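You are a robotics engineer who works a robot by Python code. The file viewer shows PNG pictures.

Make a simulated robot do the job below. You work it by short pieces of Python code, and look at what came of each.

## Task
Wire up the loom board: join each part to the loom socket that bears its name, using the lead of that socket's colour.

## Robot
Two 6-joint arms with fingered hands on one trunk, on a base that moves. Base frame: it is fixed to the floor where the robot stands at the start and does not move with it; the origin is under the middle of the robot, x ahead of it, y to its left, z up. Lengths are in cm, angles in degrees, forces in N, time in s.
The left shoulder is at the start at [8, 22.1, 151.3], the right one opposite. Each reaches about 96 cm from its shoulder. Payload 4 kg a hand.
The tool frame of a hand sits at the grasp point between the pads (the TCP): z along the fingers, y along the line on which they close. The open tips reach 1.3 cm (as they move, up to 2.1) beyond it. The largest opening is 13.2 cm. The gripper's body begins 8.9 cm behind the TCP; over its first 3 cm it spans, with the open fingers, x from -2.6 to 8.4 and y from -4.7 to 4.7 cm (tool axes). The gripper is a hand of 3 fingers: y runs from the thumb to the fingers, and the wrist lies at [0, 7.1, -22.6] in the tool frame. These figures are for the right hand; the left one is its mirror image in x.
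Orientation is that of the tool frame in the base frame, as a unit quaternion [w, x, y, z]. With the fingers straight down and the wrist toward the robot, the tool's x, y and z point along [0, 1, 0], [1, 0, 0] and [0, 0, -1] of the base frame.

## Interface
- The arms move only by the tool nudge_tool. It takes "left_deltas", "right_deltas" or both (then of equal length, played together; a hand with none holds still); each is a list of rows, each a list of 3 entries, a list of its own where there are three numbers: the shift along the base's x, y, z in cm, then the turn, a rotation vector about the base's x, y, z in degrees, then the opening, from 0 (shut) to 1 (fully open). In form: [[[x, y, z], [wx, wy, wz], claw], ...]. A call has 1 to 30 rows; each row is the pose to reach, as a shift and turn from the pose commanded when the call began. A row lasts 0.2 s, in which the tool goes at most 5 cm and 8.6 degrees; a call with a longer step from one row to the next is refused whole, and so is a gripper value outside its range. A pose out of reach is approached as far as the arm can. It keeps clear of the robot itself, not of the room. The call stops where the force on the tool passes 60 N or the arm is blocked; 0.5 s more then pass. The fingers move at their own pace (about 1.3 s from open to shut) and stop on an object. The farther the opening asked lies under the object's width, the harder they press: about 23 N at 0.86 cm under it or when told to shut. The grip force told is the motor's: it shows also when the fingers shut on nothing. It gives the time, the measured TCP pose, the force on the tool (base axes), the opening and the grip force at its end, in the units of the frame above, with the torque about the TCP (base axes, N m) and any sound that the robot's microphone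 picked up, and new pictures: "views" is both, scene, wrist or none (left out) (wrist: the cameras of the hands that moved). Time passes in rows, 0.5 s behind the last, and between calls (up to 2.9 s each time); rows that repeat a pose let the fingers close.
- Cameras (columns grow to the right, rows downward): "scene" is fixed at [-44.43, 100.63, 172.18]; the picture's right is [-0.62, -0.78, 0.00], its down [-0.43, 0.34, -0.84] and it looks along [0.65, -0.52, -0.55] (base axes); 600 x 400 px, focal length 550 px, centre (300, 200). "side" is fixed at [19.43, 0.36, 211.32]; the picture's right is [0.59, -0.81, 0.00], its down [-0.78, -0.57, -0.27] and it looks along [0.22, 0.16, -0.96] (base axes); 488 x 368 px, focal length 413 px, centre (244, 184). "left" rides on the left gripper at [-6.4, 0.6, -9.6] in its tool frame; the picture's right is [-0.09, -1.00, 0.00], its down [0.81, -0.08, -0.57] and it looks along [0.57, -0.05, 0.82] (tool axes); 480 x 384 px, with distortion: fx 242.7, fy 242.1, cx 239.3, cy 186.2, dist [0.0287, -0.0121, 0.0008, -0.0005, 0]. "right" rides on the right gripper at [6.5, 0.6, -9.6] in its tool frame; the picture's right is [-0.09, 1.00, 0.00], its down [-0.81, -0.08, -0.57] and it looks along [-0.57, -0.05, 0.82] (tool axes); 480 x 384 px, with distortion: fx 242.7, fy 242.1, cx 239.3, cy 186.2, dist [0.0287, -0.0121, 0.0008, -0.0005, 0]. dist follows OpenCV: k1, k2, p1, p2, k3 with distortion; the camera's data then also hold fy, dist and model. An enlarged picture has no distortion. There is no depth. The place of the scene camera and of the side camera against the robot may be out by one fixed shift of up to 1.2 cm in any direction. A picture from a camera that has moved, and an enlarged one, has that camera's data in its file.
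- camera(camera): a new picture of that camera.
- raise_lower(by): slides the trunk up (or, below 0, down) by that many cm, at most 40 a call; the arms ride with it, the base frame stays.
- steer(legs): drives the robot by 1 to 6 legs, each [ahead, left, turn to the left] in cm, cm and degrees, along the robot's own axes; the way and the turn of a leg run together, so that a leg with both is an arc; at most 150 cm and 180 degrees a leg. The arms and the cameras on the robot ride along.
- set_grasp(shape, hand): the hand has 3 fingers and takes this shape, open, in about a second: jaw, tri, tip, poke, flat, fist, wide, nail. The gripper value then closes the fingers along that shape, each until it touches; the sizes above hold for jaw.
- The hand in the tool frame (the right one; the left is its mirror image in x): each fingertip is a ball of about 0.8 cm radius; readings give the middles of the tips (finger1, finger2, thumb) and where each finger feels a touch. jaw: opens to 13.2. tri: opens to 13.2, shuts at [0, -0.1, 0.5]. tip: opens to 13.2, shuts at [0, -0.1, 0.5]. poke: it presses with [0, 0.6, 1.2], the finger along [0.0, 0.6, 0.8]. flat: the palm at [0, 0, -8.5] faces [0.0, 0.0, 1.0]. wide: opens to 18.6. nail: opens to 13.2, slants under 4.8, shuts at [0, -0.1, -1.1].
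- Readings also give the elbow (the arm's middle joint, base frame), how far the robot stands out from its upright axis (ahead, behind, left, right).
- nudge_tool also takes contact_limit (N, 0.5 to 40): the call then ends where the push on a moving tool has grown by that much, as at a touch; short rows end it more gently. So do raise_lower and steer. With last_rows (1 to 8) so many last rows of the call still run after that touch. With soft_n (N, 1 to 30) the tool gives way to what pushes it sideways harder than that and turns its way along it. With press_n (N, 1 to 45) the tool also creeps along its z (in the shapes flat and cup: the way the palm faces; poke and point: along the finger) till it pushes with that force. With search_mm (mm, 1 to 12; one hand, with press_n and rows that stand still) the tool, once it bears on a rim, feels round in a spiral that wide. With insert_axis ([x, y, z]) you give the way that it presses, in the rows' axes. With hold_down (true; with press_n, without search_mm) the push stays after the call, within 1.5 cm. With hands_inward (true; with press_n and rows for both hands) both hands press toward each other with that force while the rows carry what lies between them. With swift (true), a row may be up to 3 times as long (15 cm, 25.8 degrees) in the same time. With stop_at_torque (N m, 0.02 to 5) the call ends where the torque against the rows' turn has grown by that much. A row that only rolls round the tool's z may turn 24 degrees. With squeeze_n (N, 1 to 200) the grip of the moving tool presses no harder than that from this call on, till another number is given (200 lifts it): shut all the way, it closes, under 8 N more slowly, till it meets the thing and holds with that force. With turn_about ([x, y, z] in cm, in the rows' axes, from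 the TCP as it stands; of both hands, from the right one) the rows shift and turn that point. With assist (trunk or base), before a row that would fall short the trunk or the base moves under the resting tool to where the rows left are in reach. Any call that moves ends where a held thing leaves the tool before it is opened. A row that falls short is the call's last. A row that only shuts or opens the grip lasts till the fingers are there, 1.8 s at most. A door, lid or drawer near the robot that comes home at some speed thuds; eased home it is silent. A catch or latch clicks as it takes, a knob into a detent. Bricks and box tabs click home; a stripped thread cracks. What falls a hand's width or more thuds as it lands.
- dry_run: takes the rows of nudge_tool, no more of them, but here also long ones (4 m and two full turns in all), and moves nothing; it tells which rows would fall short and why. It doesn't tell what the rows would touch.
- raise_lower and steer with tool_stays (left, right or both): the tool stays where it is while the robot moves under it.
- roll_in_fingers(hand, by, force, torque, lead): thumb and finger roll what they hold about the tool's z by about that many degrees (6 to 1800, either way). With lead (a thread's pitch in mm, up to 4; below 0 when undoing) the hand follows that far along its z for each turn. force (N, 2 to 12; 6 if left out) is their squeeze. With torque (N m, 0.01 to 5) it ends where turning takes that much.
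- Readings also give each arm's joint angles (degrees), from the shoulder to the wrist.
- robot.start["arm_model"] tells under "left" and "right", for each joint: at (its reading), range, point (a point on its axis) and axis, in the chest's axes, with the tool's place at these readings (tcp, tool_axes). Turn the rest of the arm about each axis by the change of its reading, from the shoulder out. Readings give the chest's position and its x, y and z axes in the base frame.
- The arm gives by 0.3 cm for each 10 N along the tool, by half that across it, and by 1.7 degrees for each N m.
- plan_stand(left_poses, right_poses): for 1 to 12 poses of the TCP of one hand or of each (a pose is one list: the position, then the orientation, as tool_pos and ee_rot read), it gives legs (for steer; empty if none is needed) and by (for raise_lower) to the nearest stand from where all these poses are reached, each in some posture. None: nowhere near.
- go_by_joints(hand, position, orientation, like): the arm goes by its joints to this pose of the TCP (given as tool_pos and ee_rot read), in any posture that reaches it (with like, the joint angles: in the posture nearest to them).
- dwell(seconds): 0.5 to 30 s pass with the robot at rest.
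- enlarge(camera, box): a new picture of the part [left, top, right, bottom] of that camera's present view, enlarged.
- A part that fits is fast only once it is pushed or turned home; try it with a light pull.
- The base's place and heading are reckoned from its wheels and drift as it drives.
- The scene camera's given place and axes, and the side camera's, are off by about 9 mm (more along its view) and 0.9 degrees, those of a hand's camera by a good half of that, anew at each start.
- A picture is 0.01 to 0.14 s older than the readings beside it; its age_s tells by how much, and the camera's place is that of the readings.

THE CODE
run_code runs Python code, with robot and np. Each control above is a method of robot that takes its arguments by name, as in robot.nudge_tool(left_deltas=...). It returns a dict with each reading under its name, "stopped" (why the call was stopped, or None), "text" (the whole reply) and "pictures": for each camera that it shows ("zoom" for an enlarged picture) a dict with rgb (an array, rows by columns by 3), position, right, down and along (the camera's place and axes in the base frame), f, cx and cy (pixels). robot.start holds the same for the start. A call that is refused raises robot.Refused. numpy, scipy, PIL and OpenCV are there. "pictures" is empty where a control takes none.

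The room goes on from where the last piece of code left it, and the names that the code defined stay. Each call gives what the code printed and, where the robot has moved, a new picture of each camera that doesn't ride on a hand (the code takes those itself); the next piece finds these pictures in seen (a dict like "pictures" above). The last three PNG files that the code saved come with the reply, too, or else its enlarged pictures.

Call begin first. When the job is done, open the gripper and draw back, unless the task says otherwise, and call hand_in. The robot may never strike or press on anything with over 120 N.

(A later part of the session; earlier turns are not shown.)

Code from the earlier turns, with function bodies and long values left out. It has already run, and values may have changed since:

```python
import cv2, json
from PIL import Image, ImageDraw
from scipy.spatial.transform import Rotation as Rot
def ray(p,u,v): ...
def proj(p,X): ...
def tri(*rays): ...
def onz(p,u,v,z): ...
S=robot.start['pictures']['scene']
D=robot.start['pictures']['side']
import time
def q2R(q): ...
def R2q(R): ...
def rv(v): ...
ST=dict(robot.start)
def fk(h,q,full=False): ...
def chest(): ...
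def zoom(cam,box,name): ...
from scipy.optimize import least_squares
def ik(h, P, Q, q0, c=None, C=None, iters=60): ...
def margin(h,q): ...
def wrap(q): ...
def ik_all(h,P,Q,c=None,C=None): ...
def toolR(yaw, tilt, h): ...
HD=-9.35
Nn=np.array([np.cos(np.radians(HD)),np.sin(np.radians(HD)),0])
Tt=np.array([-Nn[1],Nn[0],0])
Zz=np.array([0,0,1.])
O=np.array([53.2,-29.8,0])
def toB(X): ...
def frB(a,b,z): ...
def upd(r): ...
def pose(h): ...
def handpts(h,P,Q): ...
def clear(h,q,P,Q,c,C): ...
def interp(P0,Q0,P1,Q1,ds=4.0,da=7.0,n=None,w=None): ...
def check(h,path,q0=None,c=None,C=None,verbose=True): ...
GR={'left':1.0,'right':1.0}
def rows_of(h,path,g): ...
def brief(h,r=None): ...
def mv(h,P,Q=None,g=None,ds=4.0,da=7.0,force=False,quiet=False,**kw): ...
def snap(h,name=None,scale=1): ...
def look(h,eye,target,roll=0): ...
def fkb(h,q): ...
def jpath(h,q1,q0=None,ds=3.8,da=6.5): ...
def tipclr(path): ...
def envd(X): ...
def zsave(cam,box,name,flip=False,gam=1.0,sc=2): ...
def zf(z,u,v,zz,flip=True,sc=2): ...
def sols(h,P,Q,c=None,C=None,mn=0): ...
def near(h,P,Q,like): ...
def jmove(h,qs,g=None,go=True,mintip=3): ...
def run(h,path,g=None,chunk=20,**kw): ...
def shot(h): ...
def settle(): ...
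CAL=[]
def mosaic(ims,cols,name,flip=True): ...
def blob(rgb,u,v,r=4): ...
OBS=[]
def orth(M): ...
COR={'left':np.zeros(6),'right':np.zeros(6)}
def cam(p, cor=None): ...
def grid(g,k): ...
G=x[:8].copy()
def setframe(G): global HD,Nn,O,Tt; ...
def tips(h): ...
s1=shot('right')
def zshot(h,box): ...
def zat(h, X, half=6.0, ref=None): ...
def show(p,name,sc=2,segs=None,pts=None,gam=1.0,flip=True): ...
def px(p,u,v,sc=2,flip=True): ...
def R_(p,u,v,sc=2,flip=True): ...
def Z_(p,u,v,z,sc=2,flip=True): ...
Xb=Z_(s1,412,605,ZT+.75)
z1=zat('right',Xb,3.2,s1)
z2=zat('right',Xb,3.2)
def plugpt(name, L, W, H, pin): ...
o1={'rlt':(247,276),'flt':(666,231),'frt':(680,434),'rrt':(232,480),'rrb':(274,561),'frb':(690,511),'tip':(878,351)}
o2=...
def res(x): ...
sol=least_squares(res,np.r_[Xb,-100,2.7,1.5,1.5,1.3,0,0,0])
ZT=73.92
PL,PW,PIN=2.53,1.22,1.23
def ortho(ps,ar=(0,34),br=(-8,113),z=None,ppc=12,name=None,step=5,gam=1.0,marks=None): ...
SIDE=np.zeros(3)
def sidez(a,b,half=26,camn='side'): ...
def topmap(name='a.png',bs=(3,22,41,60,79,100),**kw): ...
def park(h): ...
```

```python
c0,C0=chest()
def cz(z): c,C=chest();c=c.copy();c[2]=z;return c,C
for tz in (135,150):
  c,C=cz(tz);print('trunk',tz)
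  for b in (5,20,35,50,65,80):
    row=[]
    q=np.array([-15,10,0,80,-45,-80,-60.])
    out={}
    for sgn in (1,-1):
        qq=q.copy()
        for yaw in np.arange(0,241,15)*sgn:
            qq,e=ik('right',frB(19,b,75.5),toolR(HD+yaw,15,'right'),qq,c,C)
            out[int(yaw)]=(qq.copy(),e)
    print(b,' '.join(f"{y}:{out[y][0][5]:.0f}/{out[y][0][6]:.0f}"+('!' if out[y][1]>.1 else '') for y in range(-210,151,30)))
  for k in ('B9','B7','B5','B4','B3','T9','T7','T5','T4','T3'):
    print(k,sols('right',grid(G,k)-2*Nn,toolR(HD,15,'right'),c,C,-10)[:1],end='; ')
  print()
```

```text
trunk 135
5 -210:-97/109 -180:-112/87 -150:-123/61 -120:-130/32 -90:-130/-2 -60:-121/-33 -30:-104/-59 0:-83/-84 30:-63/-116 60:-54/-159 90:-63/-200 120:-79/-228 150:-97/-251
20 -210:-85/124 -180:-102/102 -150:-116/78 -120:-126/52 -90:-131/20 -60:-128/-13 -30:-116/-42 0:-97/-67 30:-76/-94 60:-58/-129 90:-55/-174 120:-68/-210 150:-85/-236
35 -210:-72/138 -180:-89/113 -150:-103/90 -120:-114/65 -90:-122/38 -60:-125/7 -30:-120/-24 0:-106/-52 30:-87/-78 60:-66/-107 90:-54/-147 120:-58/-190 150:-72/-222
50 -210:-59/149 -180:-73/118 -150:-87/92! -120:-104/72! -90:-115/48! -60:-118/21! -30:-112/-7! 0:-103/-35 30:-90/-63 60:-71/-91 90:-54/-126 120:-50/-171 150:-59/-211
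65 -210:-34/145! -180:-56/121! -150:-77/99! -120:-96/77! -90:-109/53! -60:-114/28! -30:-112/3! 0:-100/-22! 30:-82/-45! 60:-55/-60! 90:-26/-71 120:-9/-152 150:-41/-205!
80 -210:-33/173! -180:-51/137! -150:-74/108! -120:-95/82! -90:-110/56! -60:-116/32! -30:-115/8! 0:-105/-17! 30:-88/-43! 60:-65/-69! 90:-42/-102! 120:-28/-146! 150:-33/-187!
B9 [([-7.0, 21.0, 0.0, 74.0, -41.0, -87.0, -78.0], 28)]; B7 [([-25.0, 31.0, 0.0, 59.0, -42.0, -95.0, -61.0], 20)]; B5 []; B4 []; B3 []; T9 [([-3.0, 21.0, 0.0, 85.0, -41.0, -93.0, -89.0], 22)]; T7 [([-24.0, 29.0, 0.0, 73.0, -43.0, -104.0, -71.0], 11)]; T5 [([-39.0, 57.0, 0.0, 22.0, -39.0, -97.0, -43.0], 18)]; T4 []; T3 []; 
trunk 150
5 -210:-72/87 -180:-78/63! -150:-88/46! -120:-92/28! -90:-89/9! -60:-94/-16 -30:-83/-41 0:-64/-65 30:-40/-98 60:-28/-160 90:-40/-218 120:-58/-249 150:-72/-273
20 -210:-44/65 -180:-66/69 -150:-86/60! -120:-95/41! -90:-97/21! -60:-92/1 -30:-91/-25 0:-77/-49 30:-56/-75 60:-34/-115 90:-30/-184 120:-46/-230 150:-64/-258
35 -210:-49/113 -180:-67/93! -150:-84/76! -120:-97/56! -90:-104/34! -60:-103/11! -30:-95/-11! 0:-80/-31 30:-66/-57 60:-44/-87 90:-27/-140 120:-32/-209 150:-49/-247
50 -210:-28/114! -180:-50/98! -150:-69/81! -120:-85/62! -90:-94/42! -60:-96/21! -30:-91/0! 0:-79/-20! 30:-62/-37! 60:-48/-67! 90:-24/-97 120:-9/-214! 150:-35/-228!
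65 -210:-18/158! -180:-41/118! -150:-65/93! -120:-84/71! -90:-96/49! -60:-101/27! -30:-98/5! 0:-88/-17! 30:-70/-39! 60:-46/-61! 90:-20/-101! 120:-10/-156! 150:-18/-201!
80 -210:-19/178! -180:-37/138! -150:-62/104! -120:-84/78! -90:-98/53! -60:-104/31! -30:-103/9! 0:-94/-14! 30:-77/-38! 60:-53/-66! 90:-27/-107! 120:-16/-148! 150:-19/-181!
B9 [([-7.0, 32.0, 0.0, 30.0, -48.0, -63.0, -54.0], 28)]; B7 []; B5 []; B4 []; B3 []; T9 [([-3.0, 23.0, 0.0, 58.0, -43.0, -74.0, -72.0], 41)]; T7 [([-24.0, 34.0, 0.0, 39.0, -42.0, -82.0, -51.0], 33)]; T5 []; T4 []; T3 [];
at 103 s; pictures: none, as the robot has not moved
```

```python
def stand(a,b,hd,z):
    return frB(a,b,z),rv([0,0,HD+hd])
def cur_stand():
    c,C=chest();B=toB(c);return B[0],B[1],np.degrees(np.arctan2(C[1,0],C[0,0]))-HD,c[2]
def gpose(h,a,b,yaw,tilt=15,back=0.6,z=None):
    # TCP pose to grasp a plug whose centre is at a,b
    Q=toolR(HD+yaw,tilt,h);f=rv([0,0,HD+yaw])[:,0]
    mid=frB(a,b,0)-back*f;mid[2]=ZT+0.85+1.2*np.sin(np.radians(tilt)) if z is None else z
    return mid-Q@np.array([0,0,0.47]),Q
def seqcheck(h,poses,q0,c,C):
    q=np.array(q0,float);mm=99;em=0;m6=99;qs=[]
    for P,Q in poses:
        q,e=ik(h,P,Q,q,c,C,iters=25);em=max(em,e);m=margin(h,q);m[2]-=10;mm=min(mm,m.min(),(q[1]+18)*1.5,(abs(q[5])-8)*1.5);qs.append(q)
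        if em>.3:return -99,qs
    return mm,qs
def yawpath(h,A,Bp,n=5):
    # A,Bp=(a,b,z,yaw,tilt)
    A=np.array(A,float);Bp=np.array(Bp,float)
    return [(frB(*v[:3]),toolR(HD+v[3],v[4],h)) for v in (A+(Bp-A)*t for t in np.linspace(0,1,n))]
def plan(h,keys,As=(54,59),Bs=(34,40,47,54,61,68,74),Zs=(125,132,139,146),hds=(0,),top=4):
    poses=[]
    for k0,k1 in zip(keys,keys[1:]): poses+=yawpath(h,k0,k1,max(2,int(abs(k0[3]-k1[3])/30)+2))
    out=[];s=1 if h=='right' else -1
    for a in As:
      for b in Bs:
        for hd in hds:
          for z in Zs:
            c,C=stand(a,b,hd,z)
            m,qs=seqcheck(h,poses,[-15,10,0,80,-20,-80,np.clip(-70-s*keys[0][3]*.9,-170,170)],c,C)
            out.append((round(m),(a,b,hd,z),qs[0].round(0).tolist(),qs[-1].round(0).tolist()))
    out.sort(key=lambda o:-o[0])
    for o in out[:top]:print(o)
    return out
print(cur_stand())
t=time.time()
o=plan('right',[(16.4,46.9,75.6,115,15),(12,32,80,0,15),(5,29.6,79.5,0,15),(5,17.6,86.5,0,15)]);print(time.time()-t)
o=plan('left',[(16.4,46.9,75.6,115,15),(12,32,80,0,15),(5,29.6,79.5,0,15),(5,17.6,86.5,0,15)])
```

```text
(np.float64(69.53071000930602), np.float64(34.09160986708669), np.float64(0.41206637266321167), np.float64(143.13))
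(12, (54, 34, 0, 146), [-46.0, 2.0, 0.0, 76.0, -4.0, -35.0, -151.0], [-20.0, -1.0, 0.0, 96.0, -42.0, -96.0, -69.0])
(12, (59, 34, 0, 146), [-41.0, 8.0, 0.0, 68.0, 2.0, -34.0, -160.0], [-17.0, 7.0, 0.0, 88.0, -42.0, -94.0, -70.0])
(9, (54, 40, 0, 146), [-39.0, -5.0, 0.0, 82.0, 4.0, -36.0, -163.0], [-11.0, -3.0, 0.0, 99.0, -42.0, -90.0, -76.0])
(7, (54, 40, 0, 139), [-39.0, -7.0, 0.0, 97.0, 3.0, -48.0, -162.0], [-11.0, -2.0, 0.0, 110.0, -43.0, -99.0, -84.0])
2.0544915199279785
(-1, (59, 34, 0, 146), [-15.0, 16.0, 0.0, 57.0, 16.0, -112.0, 46.0], [-48.0, 47.0, 0.0, 23.0, -35.0, -94.0, -31.0])
(-5, (54, 34, 0, 146), [-16.0, 7.0, 0.0, 69.0, 18.0, -115.0, 49.0], [-52.0, 35.0, 0.0, 45.0, -35.0, -105.0, -34.0])
(-15, (59, 34, 0, 139), [-15.0, 12.0, 0.0, 75.0, 18.0, -125.0, 51.0], [-48.0, 40.0, 0.0, 49.0, -38.0, -110.0, -43.0])
(-16, (54, 40, 0, 139), [-24.0, 7.0, 0.0, 80.0, 25.0, -123.0, 62.0], [-55.0, 44.0, 0.0, 41.0, -34.0, -111.0, -34.0])
at 103 s; pictures: none, as the robot has not moved
```

```python
print('leg',toB(onz(S,450,386,0)))
KEYS=[r+str(i) for r in 'BT' for i in range(10)]
FULL=set()
def goto(a,b,hd=0,z=None):
    c,C=chest();x,y,th=ST['robot x, y, heading'];T=frB(a,b,0);d=rv([0,0,th]).T@(T-np.array([x,y,0]));dt=(HD+hd-th+180)%360-180
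    legs=[]
    if np.hypot(d[0],d[1])>.8: legs.append([float(d[0]),float(d[1]),0])
    if abs(dt)>1.5: legs.append([0,0,float(dt)])
    if legs:
        r=upd(robot.steer(legs=legs))
        if r['stopped']:print('STOP',r['stopped'])
    if z is not None and abs(z-chest()[0][2])>1: upd(robot.raise_lower(by=float(z-chest()[0][2])))
    print('stand',np.round(cur_stand(),1))
def findholes(p,win=1.0,skip=()):
    # dark round holes near their predicted places
    c=cam(p);g=cv2.GaussianBlur(p['rgb'].astype(np.float32).max(2),(0,0),0.6);out={}
    H,W=g.shape
    for k in KEYS:
        if k in FULL or k in skip: continue
        X=grid(G,k);zc=(X-c['position'])@c['along']
        if zc<3: continue
        u,v=proj(c,X);s=c['f']/zc;r=max(1.2,.22*s);w=int(win*s)+1
        if not(w+3<u<W-w-3 and w+3<v<H-w-3): continue
        a=cv2.GaussianBlur(g,(0,0),r*.55);R=int(np.ceil(r*2.4));ring=np.zeros((2*R+1,2*R+1),np.uint8);cv2.circle(ring,(R,R),R,1,1)
        mn=cv2.erode(g,ring);sc=(mn-a)/(mn+12)
        u0,v0=int(u)-w,int(v)-w;sub=sc[v0:v0+2*w+1,u0:u0+2*w+1];j,i=np.unravel_index(sub.argmax(),sub.shape)
        if sub.max()>.25: out[k]=blob(p['rgb'],u0+i,v0+j,int(round(r*1.6)))+(float(sub.max()),)
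    return out
def reloc(ps,win=1.3,apply=True,fixhd=False):
    global G
    obs=[(cam(p),k,np.array(v[:2])) for p in ps for k,v in findholes(p,win).items()]
    c0=np.mean([grid(G,k) for c,k,v in obs],0)
    def GG(x):
        g=G.copy();g[0]+=x[0];P=np.array([G[1],G[2],0]);P=c0+rv([0,0,x[0]])@(P-c0)+[x[1],x[2],0];g[1:3]=P[:2];g[4:6]+=x[3];return g
    f=lambda x:np.r_[np.ravel([(proj(c,grid(GG(x),k))-v)*242/c['f'] for c,k,v in obs]),x[0]/(.05 if fixhd else .7),x[3]/.08]
    s=least_squares(f,np.zeros(4),loss='cauchy',f_scale=3);s=least_squares(f,s.x,loss='cauchy',f_scale=1)
    e=np.linalg.norm(f(s.x)[:-2].reshape(-1,2),axis=1)
    print('reloc',s.x,{k:round(float(a),1) for (c,k,v),a in zip(obs,e)})
    if apply: g=GG(s.x);g[4:6]=G[4:6];G=g;setframe(G)
    return s.x
goto(58,36,0,145)
mv('right',frB(15,26,86),toolR(HD,35,'right'),g=1);settle();s1=shot('right');reloc([s1]);show(s1,'a.png',pts=[grid(G,k) for k in KEYS])
```

```text
leg [27.34 -2.42  0.  ]
stand [ 58.4  36.2   0.6 145.1]
check right: err 0.00 margin 12 jump 8 arm clr 12.9 body clr 14.0 q [-39. -13.   0. 104. -51. -95. -40.]
right P [42.54 -1.53 85.97] B [15.05 26.18 85.97] F [0.4, 0.0, 0.1] w 13.21 gf 0.1 stop None
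reloc [ 0.1  -0.01 -0.06  0.03] {'B6': 0.1, 'B8': 0.2, 'T6': 0.2, 'T7': 0.2, 'T8': 0.4}
at 109 s; pictures: scene, side, a.png
```

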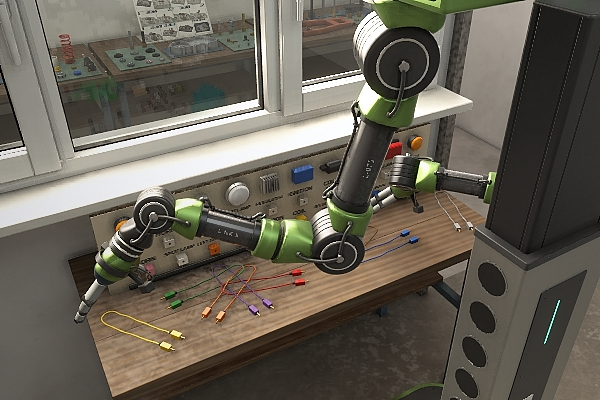

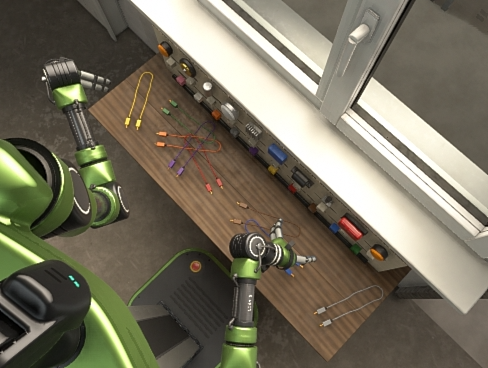

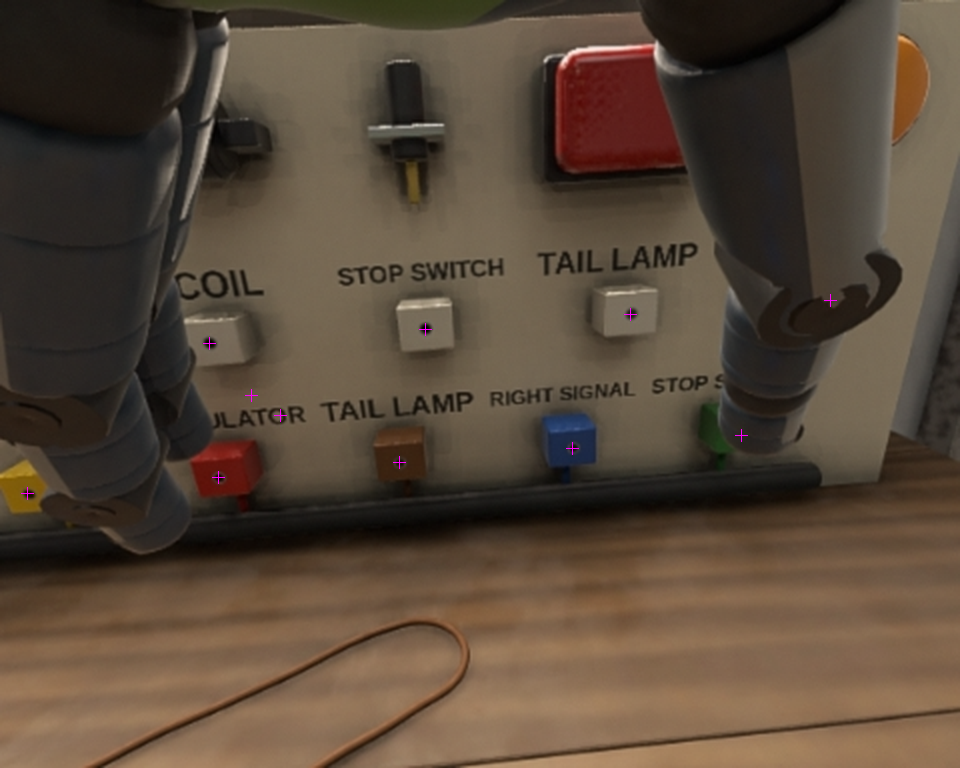

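```python
r=run('right',[pose('right')],0.2);s1=shot('right');print(ST['right_fingertips'],ST['right_width'])
P,Q=pose('right');pts=[P+Q@np.array(t) for t in ST['right_fingertips']]
segs=[]
for y in range(-7,8): segs.append((P+Q@np.array([1.2 if y>0 else 0,y,1.3]),P+Q@np.array([1.2 if y>0 else 0,y,-5])))
for z in (1.3,0.3,-.7,-1.7,-2.7,-3.7):
    segs.append((P+Q@np.array([1.2,1,z]),P+Q@np.array([1.2,7,z])));segs.append((P+Q@np.array([0,0,z]),P+Q@np.array([0,-7,z])))
show(s1,'a.png',segs=segs,pts=pts,gam=.7)
```

```text
[[1.23, 1.9, 0.39], [-1.23, 1.89, 0.42], [0.08, -1.89, 0.32]] 2.62
at 111 s; pictures: scene, side, a.png
```

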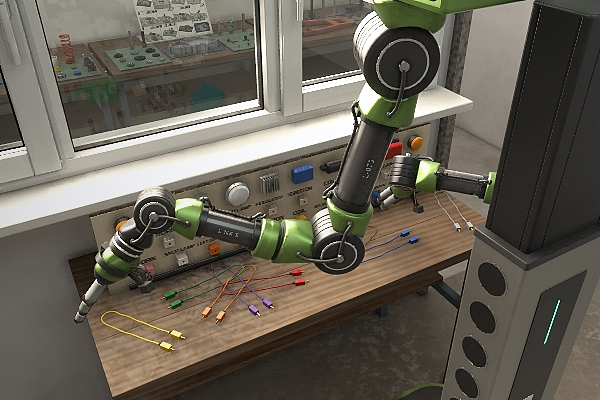

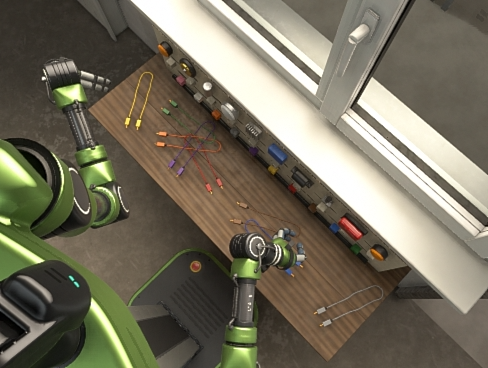

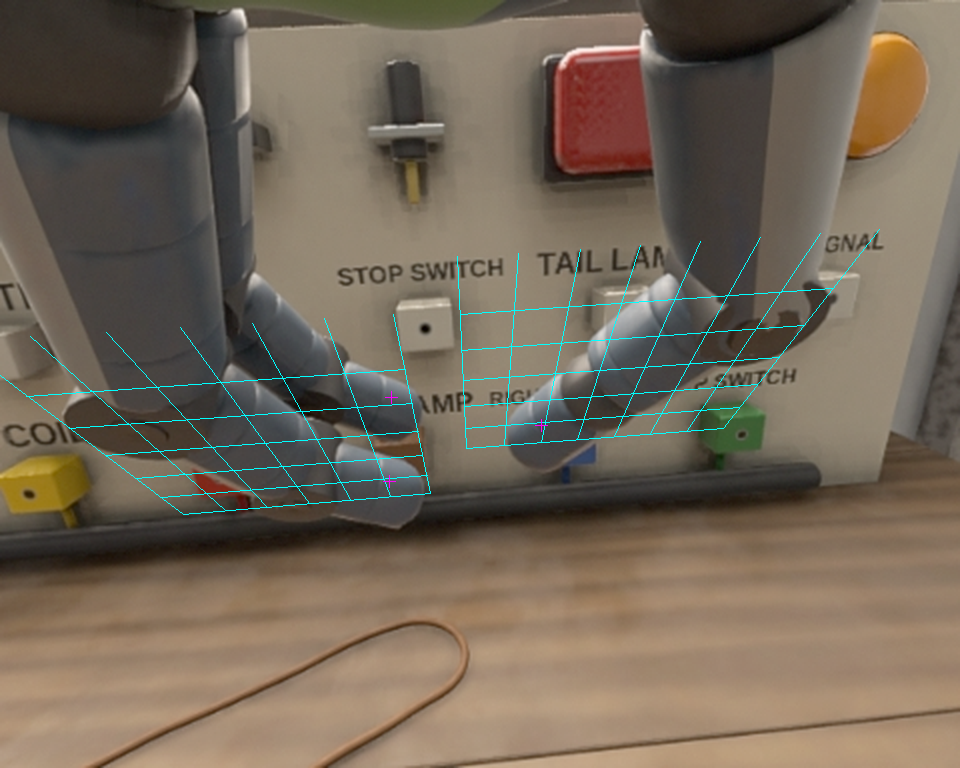

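```python
CAL2=[]
run('right',[pose('right')],1)
def rollQ(Q,deg,axis): return rv(np.array(axis)*deg)@Q
for (a,b,z,yaw,tilt,roll) in [(13,20,84,0,60,0),(14,22,86,0,40,35),(14,20,86,0,40,-30),(14,22,80,40,25,0),(15,12,80,-35,25,0),(15,16,80,0,5,0),(10,16,82,0,35,0)]:
    try:
        mv('right',frB(a,b,z+(3 if roll else 0)),rollQ(toolR(HD+yaw,tilt,'right'),roll,Nn),quiet=True);settle();s=shot('right');s['holes']=findholes(s,.6);CAL2.append(s);print(list(s['holes']))
    except RuntimeError as e: print(e)
mosaic([np.array(show(c,None,1,pts=[grid(G,k) for k in c['holes']])) for c in CAL2],4,'a.png',flip=False)
```

```text
['B6', 'B7', 'B8', 'B9', 'T7', 'T8']
['B6', 'B8', 'T5', 'T6', 'T7', 'T8']
['B8', 'B9', 'T7', 'T8', 'T9']
['B8', 'T5', 'T6', 'T7']
['B9', 'T9']
['B8', 'B9']
['B8', 'B9', 'T8', 'T9']
at 129 s; pictures: scene, side, a.png
```

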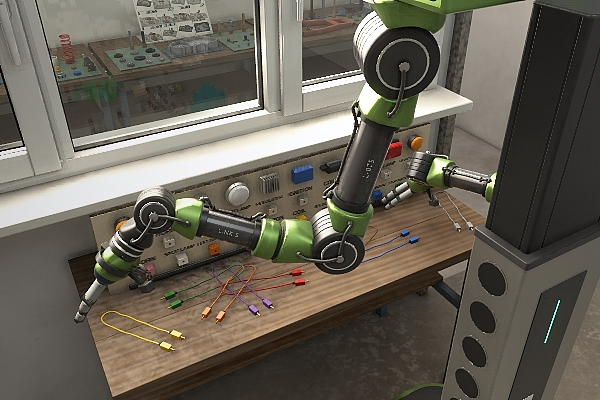

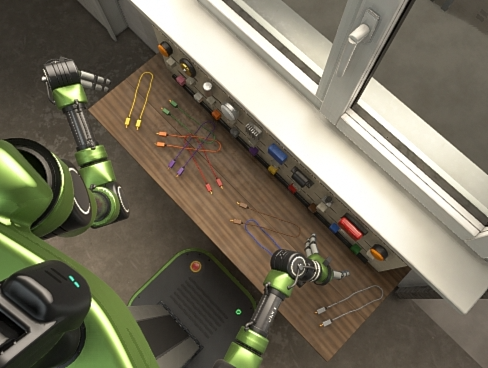

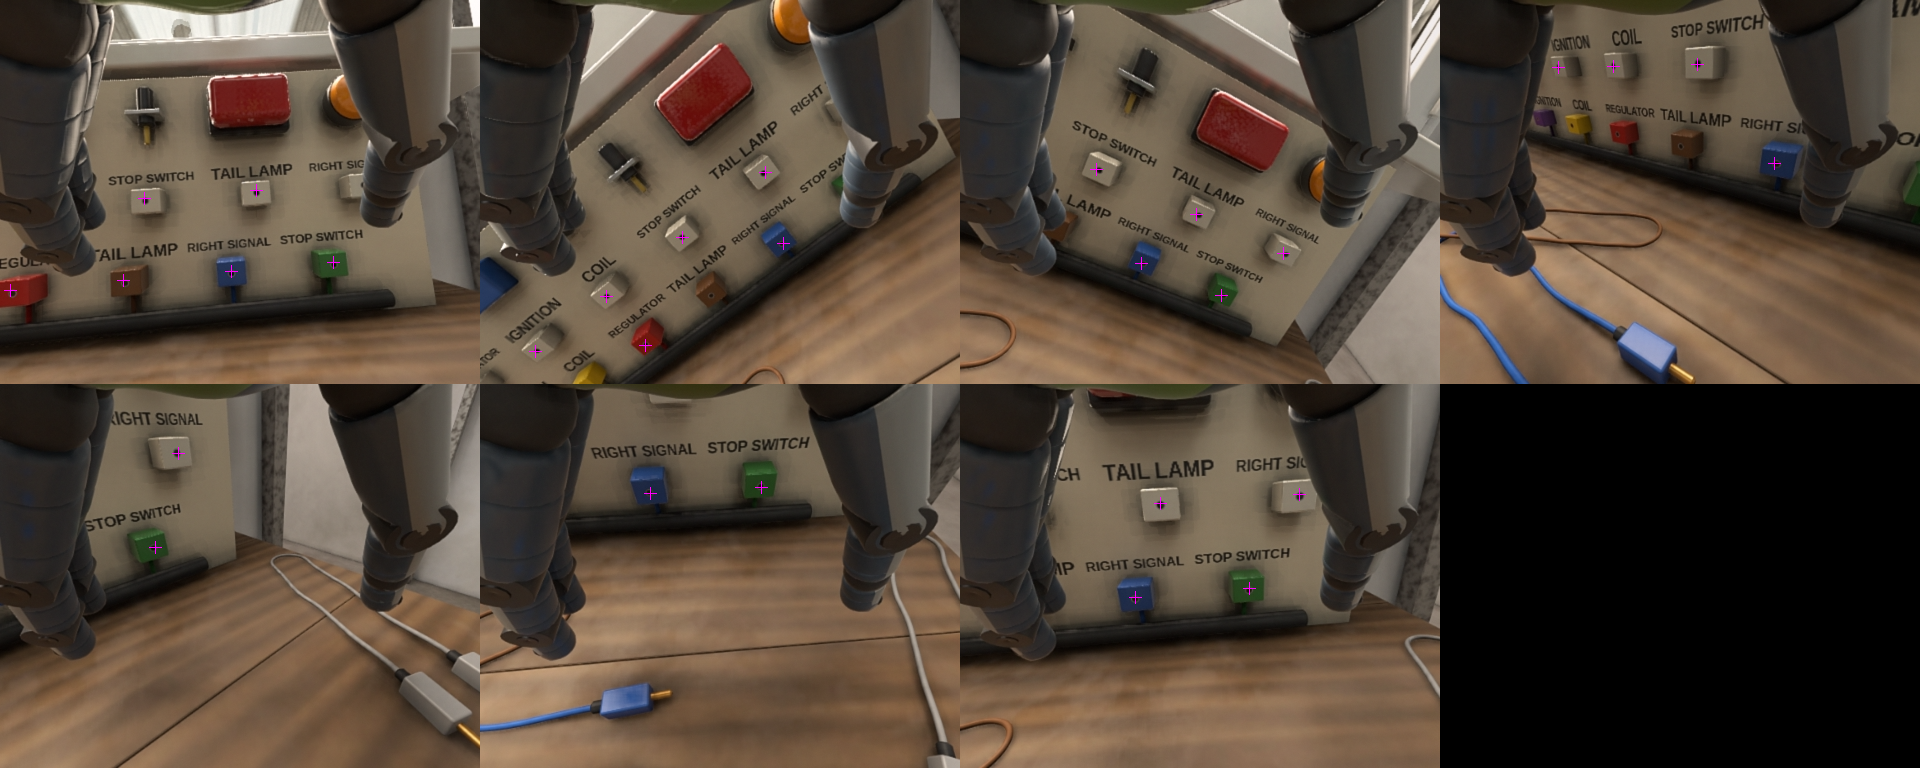

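```python
ALL=[]
for i,c in enumerate(CAL): ALL.append((c,0,[(k,u,v) for j,k,u,v in OBS if j==i]))
for c in CAL2: ALL.append((c,1,[(k,*v[:2]) for k,v in c['holes'].items()]))
def bundle(ALL,G):
    ns=max(a[1] for a in ALL)
    def gs(x,s):
        g=x[:8].copy()
        if s<ns: g[:3]+=x[20+3*s:23+3*s]
        return g
    def res(x):
        cs={'left':x[8:14],'right':x[14:20]};e=[];pn=x[20+3*ns:].reshape(-1,6)
        for i,(c,s,ob) in enumerate(ALL):
            cc=cam(c,cs[c['h']]+pn[i]);g=gs(x,s)
            e+=list(np.ravel(np.atleast_2d(proj(cc,np.array([grid(g,k) for k,u,v in ob])))-np.array([o[1:] for o in ob]))/.25)
        return np.r_[e,x[8:11]/.4,x[14:17]/.4,x[11:14]/.5,x[17:20]/.5,x[20:20+3*ns]/.5,np.ravel(pn/[.05,.05,.05,.08,.08,.08])]
    x0=np.r_[G,COR['left'],COR['right'],np.zeros(3*ns+6*len(ALL))]
    s=least_squares(res,x0,loss='soft_l1',f_scale=2);x=s.x;sd=np.sqrt(np.diag(np.linalg.inv(s.jac.T@s.jac)))
    print(x[:8],'\nL',x[8:14],sd[8:14],'\nR',x[14:20],sd[14:20],x[20:20+3*ns],'rms',np.sqrt((s.fun**2).mean()),sd[:8]);print(x[20+3*ns:].reshape(-1,6).std(0))
    return x
xb=bundle(ALL,G)
```

```text
[-9.46 58.95 22.38  9.18 79.14 86.13  9.98  0.  ] 
L [ 0.13 -0.11 -0.39 -0.4   0.3  -0.02] [0.1  0.09 0.09 0.15 0.12 0.06] 
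R [-0.44  0.73 -0.24 -0.2   0.47  0.03] [0.06 0.06 0.05 0.09 0.09 0.04] [-0.05 -0.03  0.02] rms 0.5193284939814001 [0.11 0.08 0.08 0.02 0.06 0.06 0.02 0.01]
[0.04 0.05 0.05 0.04 0.03 0.03]
at 129 s; pictures: none, as the robot has not moved
```

```python
G=xb[:8].copy();COR['left']=xb[8:14].copy();COR['right']=xb[14:20].copy();setframe(G);ZT=74.12
from scipy.optimize import minimize
from scipy.ndimage import map_coordinates
def plug_edges(X,R,eye,inner=True):
    # visible edges as (p0,p1,weight)
    L,W=PL/2,PW/2;e=R.T@(eye-X);E=[];hs=np.array([L,W,W])
    for ax in range(3):
        i,j=[k for k in range(3) if k!=ax]
        for si in(-1,1):
            for sj in(-1,1):
                vi=si*e[i]>hs[i];vj=sj*e[j]>hs[j]
                if not(vi or vj) or (vi and vj and not inner):continue
                p=np.zeros(3);p[i]=si*(hs[i]-.025);p[j]=sj*(hs[j]-.025);d=np.zeros(3);d[ax]=hs[ax]-.1
                E.append((p-d,p+d,.4 if(vi and vj) else 1.))
    n=np.cross([1,0,0],e);n/=np.linalg.norm(n)
    hid=0 if e[0]>L else min(PIN-.25,max(0,(L-e[0])*(W)/max(np.abs(e[1:]).max()-W,.1)))
    for s in(-1,1): E.append((np.array([L+hid,0,0])+s*.2*n,np.array([L+PIN-.1,0,0])+s*.2*n,1.2))
    up=np.cross(n,[1,0,0]);t=np.array([L+PIN-.03,0,0])
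    if e[0]<L: t=t+up*.1*np.sign(up@e)
    E.append((t-.1*n,t+.1*n,2.))
    if e[0]<L*2:
        for s in(-1,1): E.append((np.array([-L-.05,0,0])+s*.36*n,np.array([-L-.7,0,0])+s*.36*n,.8))
    return [(X+R@a,X+R@b,w) for a,b,w in E]
def pin_proj(c,Xs):
    Y=Xs-c['position'];z=Y@c['along'];return np.stack([c['cx']+c['f']*(Y@c['right'])/z,c['cy']+c['f']*(Y@c['down'])/z],-1)
def grads(p,sig):
    im=np.log(p['rgb'].astype(np.float32)+12);l=im.mean(2,keepdims=True);im=np.concatenate([l*.7,(im-l)*2.0],2)
    g=cv2.GaussianBlur(im,(0,0),sig);return cv2.Sobel(g,cv2.CV_32F,1,0)*sig/8,cv2.Sobel(g,cv2.CV_32F,0,1)*sig/8
def samples(E,step=.12):
    Pp=[];Dd=[];Ww=[]
    for a,b,w in E:
        n=max(2,int(np.linalg.norm(b-a)/step))
        for t in np.linspace(0,1,n):Pp.append(a+(b-a)*t);Dd.append((b-a)/np.linalg.norm(b-a));Ww.append(w)
    return np.array(Pp),np.array(Dd),np.array(Ww)
def escore(c,gr,Pp,Dd,Ww,mask=None):
    uv=pin_proj(c,Pp);t=pin_proj(c,Pp+.05*Dd)-uv;t/=np.linalg.norm(t,axis=-1,keepdims=True)+1e-9
    H,W=gr[0].shape[:2];sh=uv.shape[:-1];u=uv[...,0].reshape(-1,sh[-1]).astype(np.float32);v=uv[...,1].reshape(-1,sh[-1]).astype(np.float32)
    gx=cv2.remap(gr[0],u,v,cv2.INTER_LINEAR).reshape(sh+(4,));gy=cv2.remap(gr[1],u,v,cv2.INTER_LINEAR).reshape(sh+(4,))
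    gn=np.linalg.norm(gx*-t[...,1:2]+gy*t[...,0:1],axis=-1);gt=np.linalg.norm(gx*t[...,0:1]+gy*t[...,1:2],axis=-1)
    s=np.tanh(np.clip(gn-.7*gt,0,None)/.15)
    return (s*Ww).sum(-1)/Ww.sum()
def fit_table(p,a,b,yaw,rng=.9,ry=14,z=None):
    c=cam(p) if 'h' in p else p;X0=frB(a,b,ZT+PW/2 if z is None else z);R0=rv([0,0,HD+yaw]);s=c['f']/((X0-c['position'])@c['along'])
    gr=grads(p,max(1,.06*s));best=[]
    dd=np.arange(-rng,rng+.01,.07);sh=np.array([[i,j,0] for i in dd for j in dd])
    for dy in np.arange(-ry,ry+.1,2.5):
        Pp,Dd,Ww=samples(plug_edges(X0,rv([0,0,HD+yaw+dy]),c['position']))
        sc=escore(c,gr,Pp[None]+sh[:,None],Dd[None],Ww);k=sc.argmax();best.append((sc[k],sh[k,0],sh[k,1],dy))
    _,*x=max(best);gr=grads(p,max(.8,.03*s))
    f=lambda x:-escore(c,gr,*samples(plug_edges(X0+[x[0],x[1],0],rv([0,0,HD+yaw+x[2]]),c['position'])))
    r=minimize(f,x,method='Nelder-Mead',options=dict(initial_simplex=np.array(x)+np.r_[np.zeros((1,3)),np.diag([.05,.05,1.5])],xatol=.005,fatol=1e-4))
    X=X0+[r.x[0],r.x[1],0];B=toB(X);print(f'plug a {B[0]:.2f} b {B[1]:.2f} yaw {yaw+r.x[2]:.1f} score {-r.fun:.2f}')
    return B[0],B[1],yaw+r.x[2]
def plugsegs(p,X,R): return [(a,b,(0,255,255)) for a,b,w in plug_edges(X,R,(cam(p) if 'h' in p else p)['position'])]
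def turn_to(h,P,yaw,tilt,yaw0=None,g=None,**kw):
    # go with a chosen sense of turning; yaw is counted on from YAW[h]
    P0,Q0=pose(h);y0=YAW[h] if yaw0 is None else yaw0;t0=np.degrees(np.arccos(np.clip(-Q0[2,2],-1,1)))
    Qa=toolR(HD+y0,t0,h);dQ=Rot.from_matrix(Qa.T@Q0).as_rotvec()
    n=max(1,int(np.ceil(max(np.linalg.norm(P-P0)/kw.pop('ds',3.5),(np.hypot(yaw-y0,tilt-t0)+np.degrees(np.linalg.norm(dQ)))/7))))
    path=[(P0+(P-P0)*t,toolR(HD+y0+(yaw-y0)*t,t0+(tilt-t0)*t,h)@Rot.from_rotvec(dQ*(1-t)).as_matrix()) for t in np.arange(1,n+1)/n]
    ck=check(h,path)
    if not(ck['err']<.3 and ck['margin']>.5 and ck['arm']>kw.pop('armclr',-1) and ck['body']>.3): raise RuntimeError('bad path')
    r=run(h,path,g,**kw);YAW[h]=yaw;return r
YAW={'left':25,'right':0}
def hover(h,a,b,yaw,tilt=15,up=3.5,g=0.24):
    P,Q=gpose(h,a,b,yaw,tilt);turn_to(h,P+[0,0,up],yaw,tilt,g=g);fix(h,P+[0,0,up],Q)
def fix(h,P,Q,tol=.12):
    settle();P0,Q0=pose(h)
    if np.linalg.norm(P-P0)>tol: run(h,[(P,Q)]*2)
def locate(h,a,b,yaw,name='a.png',**kw):
    z=zat(h,frB(a,b,ZT+.6),4.0);a,b,yaw=fit_table(z,a,b,yaw,**kw)
    show(z,name,1,segs=plugsegs(z,frB(a,b,ZT+PW/2),rv([0,0,HD+yaw])),gam=.75);return a,b,yaw
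turn_to('right',frB(18,35,84),60,15,g=.3)
hover('right',22.1,44.2,123,up=4,g=.3);brief('right');print(ST['right_joint angles'])
pl=locate('right',22.1,44.2,123)
```

```text
check right: err 0.00 margin 42 jump 5 arm clr 8.7 body clr 9.1 q [-39. -12.   0. 105. -35. -68. -99.]
check right: err 0.00 margin -2 jump 9 arm clr 10.4 body clr 7.7 q [ -38.   -7.    0.   93.   11.  -45. -174.]
Traceback (most recent call last):
  File "code42", line 75, in <module>
    hover('right',22.1,44.2,123,up=4,g=.3);brief('right');print(ST['right_joint angles'])
    ~~~~~^^^^^^^^^^^^^^^^^^^^^^^^^^^^^^^^^
  File "code42", line 67, in hover
    P,Q=gpose(h,a,b,yaw,tilt);turn_to(h,P+[0,0,up],yaw,tilt,g=g);fix(h,P+[0,0,up],Q)
                              ~~~~~~~^^^^^^^^^^^^^^^^^^^^^^^^^^^
  File "code42", line 63, in turn_to
    if not(ck['err']<.3 and ck['margin']>.5 and ck['arm']>kw.pop('armclr',-1) and ck['body']>.3): raise RuntimeError('bad path')
                                                                                                  ^^^^^^^^^^^^^^^^^^^^^^^^^^^^^^
RuntimeError: bad path
at 132 s; pictures: scene, side
```

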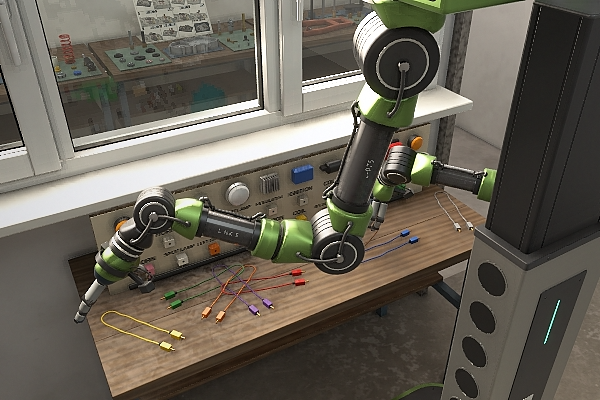

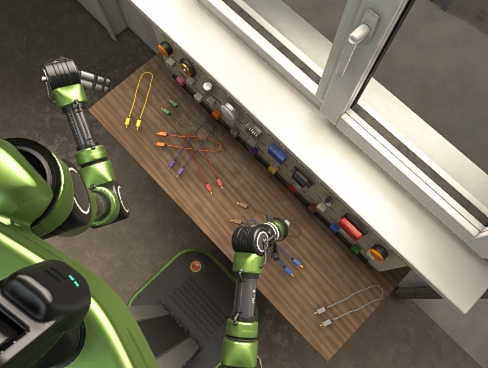

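```python
goto(54,33)
hover('right',22.1,44.2,123,up=4,g=.3);brief('right');print(ST['right_joint angles'])
pl=locate('right',22.1,44.2,123)
show(shot('right'),'b.png',1,gam=.75)
```

```text
stand [ 53.9  33.1   0.7 145.1]
check right: err 0.00 margin 11 jump 8 arm clr 6.4 body clr 5.8 q [ -47.   -8.    0.   95.    2.  -44. -161.]
right P [39.15 16.57 79.83] B [21.58 43.51 79.83] F [-1.0, -0.4, -0.2] w 3.98 gf 0.1 stop None
[-47.7, -9.1, 0.0, 95.6, 1.8, -43.8, -160.2]
plug a 22.23 b 44.13 yaw 124.5 score 0.53
at 137 s; pictures: scene, side, a.png, b.png
```

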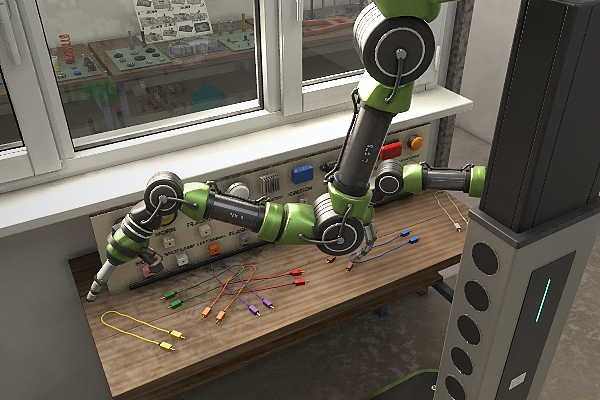

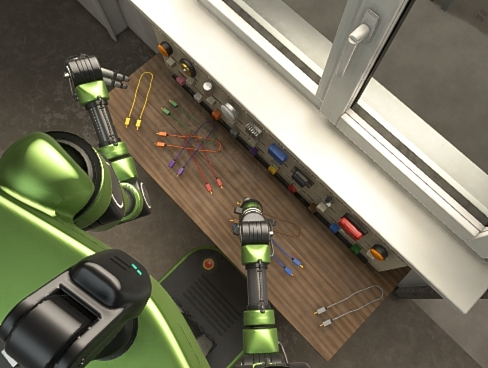

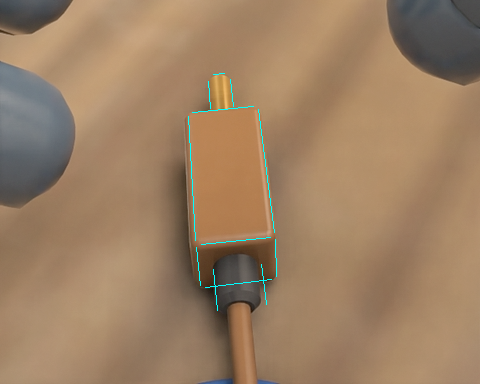

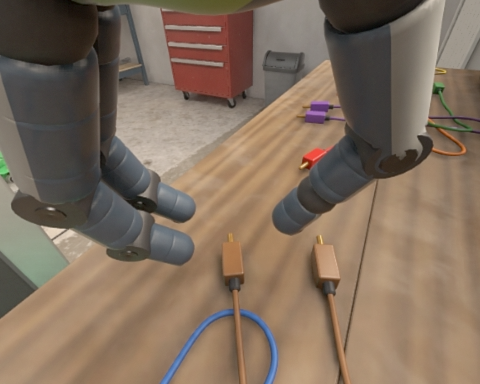

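```python
def touchtxt(h): print([l for l in ST['text'].split('\n') if l.startswith(h) and ('touch' in l or 'finger' in l)])
h='right'
P,Q=gpose(h,*pl,tilt=15,back=0.5)
run(h,[(P+[0,0,2],Q)]*3,0.2);fix(h,P+[0,0,2],Q)
mv(h,P,Q,ds=.4,contact_limit=4,force=True,quiet=True);brief(h);print(tips(h)[:,2]-ZT,toB(P))
z=zat(h,frB(pl[0],pl[1],ZT+.6),4);show(z,'a.png',1,gam=.75)
r=run(h,[(P,Q)]*2,0.0,squeeze_n=12);settle();brief(h);touchtxt(h)
z=zat(h,frB(pl[0],pl[1],ZT+.6),4);show(z,'b.png',2,gam=.75,segs=plugsegs(z,frB(pl[0],pl[1],ZT+PW/2),rv([0,0,HD+pl[2]])))
```

```text
right P [38.93 16.7  75.78] B [21.82 43.6  75.78] F [0.4, -0.3, 0.3] w 2.66 gf 0.3 stop None
[0.92 1.52 1.26] [21.87 43.61 75.73]
right P [38.81 16.71 75.8 ] B [21.94 43.59 75.8 ] F [-2.1, -0.6, 7.8] w 0.59 gf 11.8 stop None
['right_fingertips: [[1.19, 1.19, 0.62], [-1.21, 1.18, 0.57], [-0.07, -1.34, 0.5]]', 'right_touch: [[1.54, 1.02, 1.44], [-0.92, 0.57, 0.85], [-0.06, -0.55, 0.47]]']
at 142 s; pictures: scene, side, a.png, b.png
```

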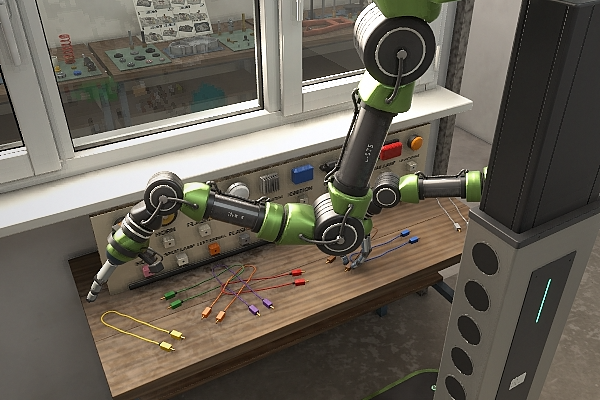

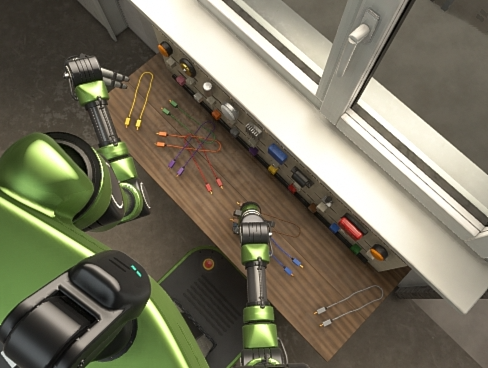

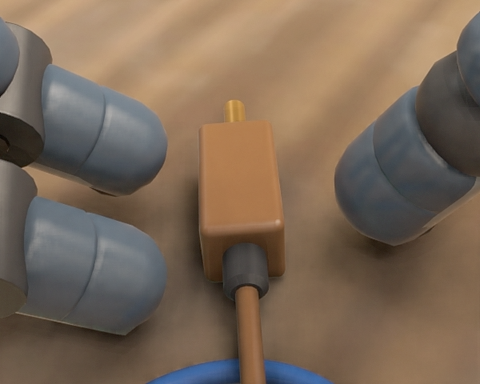

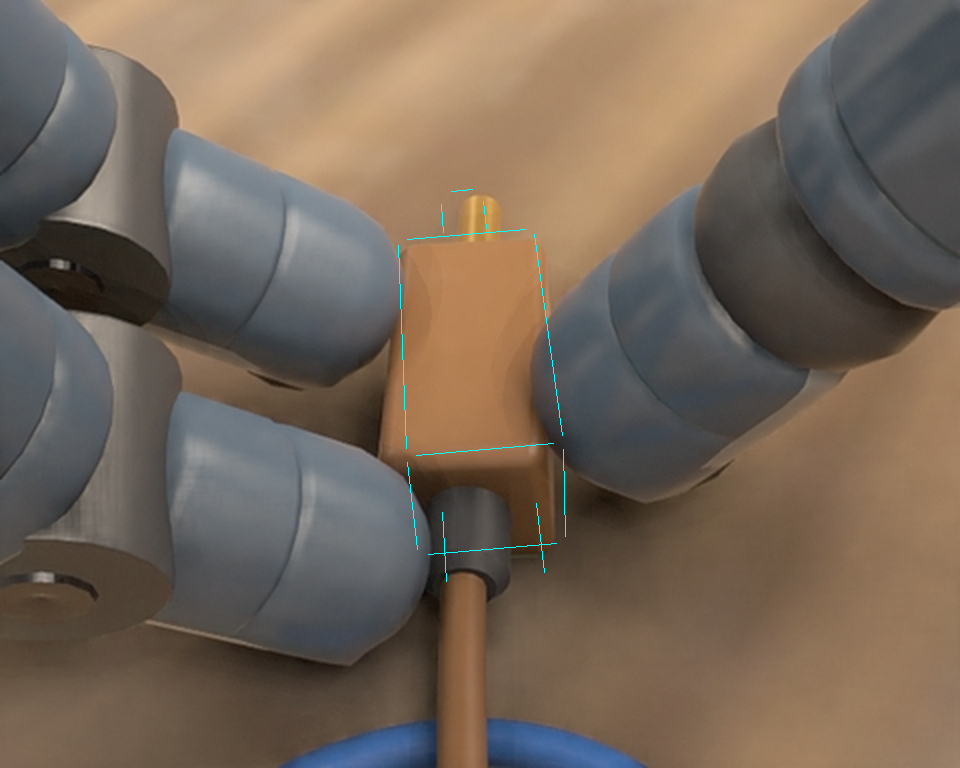

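```python
def intool(h,X,R):
    P,Q=pose(h);return Q.T@(X-P),Q.T@R
def held(h):
    P,Q=pose(h);t,R=HELD[h];return P+Q@t,Q@R
HELD={}
HELD[h]=intool(h,frB(pl[0],pl[1],ZT+PW/2),rv([0,0,HD+pl[2]]))
P,Q=pose(h);mv(h,P+[0,0,4],ds=.6,quiet=True);settle();brief(h);touchtxt(h)
z=zat(h,held(h)[0],4);show(z,'b.png',2,gam=.75,segs=plugsegs(z,*held(h)))
def fixedzoom(camn,X,half=7):
    p0={'side':D,'scene':S}[camn];u,v=proj(p0,X);w=half*p0['f']/np.linalg.norm(X-p0['position']);H,W=p0['rgb'].shape[:2]
    return dict(robot.enlarge(camera=camn,box=[int(u-w),int(v-w*H/W),int(u+w),int(v+w*H/W)])['pictures']['zoom'])
zs=fixedzoom('scene',held(h)[0]);show(zs,'a.png',1,flip=False)
```

```text
right P [38.91 16.74 79.44] B [21.84 43.64 79.44] F [-0.1, 0.8, -0.7] w 0.33 gf 8.1 stop None
['right_fingertips: [[1.2, 0.47, 0.28], [-1.2, 0.98, 0.67], [0.06, -0.57, 0.17]]', 'right_touch: [[0.78, 0.25, 0.72], [-0.77, 0.81, 1.41], [-0.03, -0.09, 0.74]]']
at 144 s; pictures: scene, side, b.png, a.png
```

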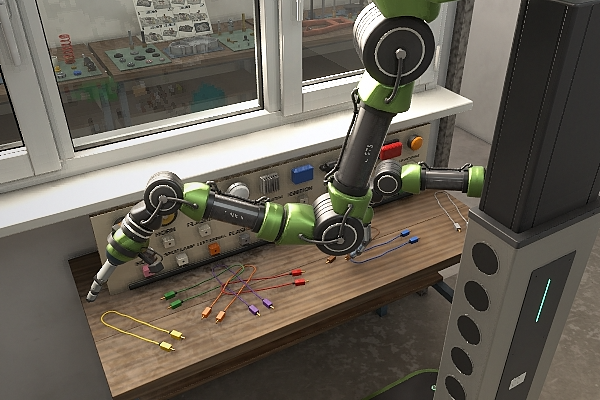

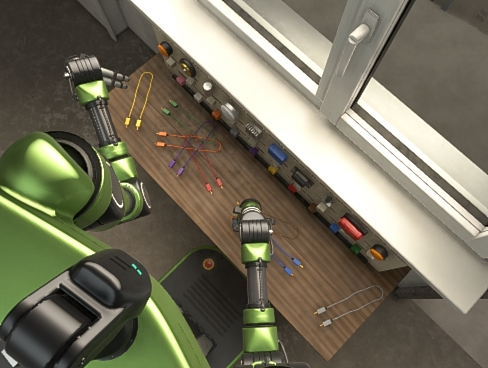

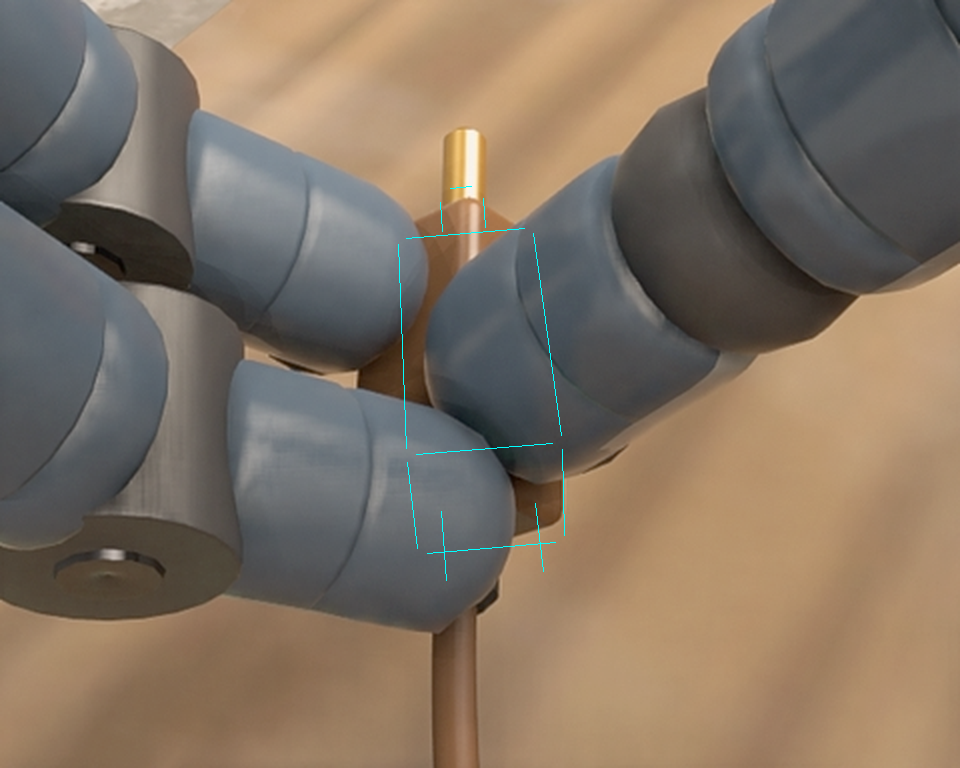

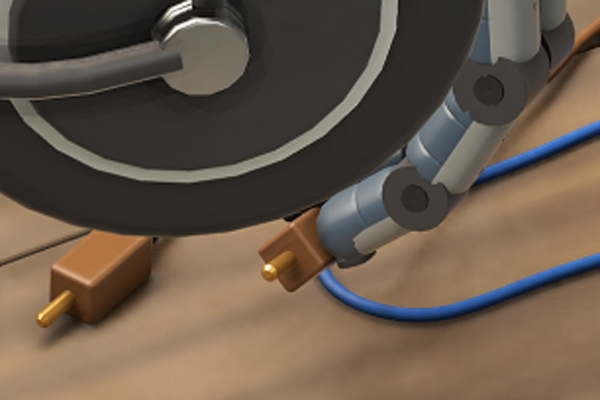

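```python
P,Q=pose(h);mv(h,P-[0,0,3.6],ds=.5,contact_limit=3,quiet=True,force=True);brief(h)
run(h,[pose(h)]*2,0.2);settle()
P,Q=pose(h);mv(h,P+[0,0,4],ds=1,quiet=True);settle()
pl=locate(h,*pl,ry=25,rng=1.2)
r=upd(robot.set_grasp(shape='nail',hand=h));GR[h]=1
run(h,[pose(h)],0.18);settle();touchtxt(h)
s1=shot(h);show(s1,'b.png',2,gam=.75)
```

```text
STOPPED stopped in row 8 (right hand): the force on the tool changed by as much as was asked; the commanded pose now lies on the row's line, as far along as the tool got
right P [39.01 16.8  76.55] B [21.76 43.72 76.55] F [1.0, -0.3, 0.0] w 0.38 gf 10.4 stop stopped in row 8 (right hand): the force on the tool changed by as much as was asked; the commanded pose now lies on the row's line, as far along as the tool got
plug a 22.15 b 44.60 yaw 118.3 score 0.58
['right_fingertips: [[1.23, 2.03, -1.1], [-1.16, 2.02, -1.16], [-0.05, -2.1, -1.25]]']
at 154 s; pictures: scene, side, a.png, b.png
```

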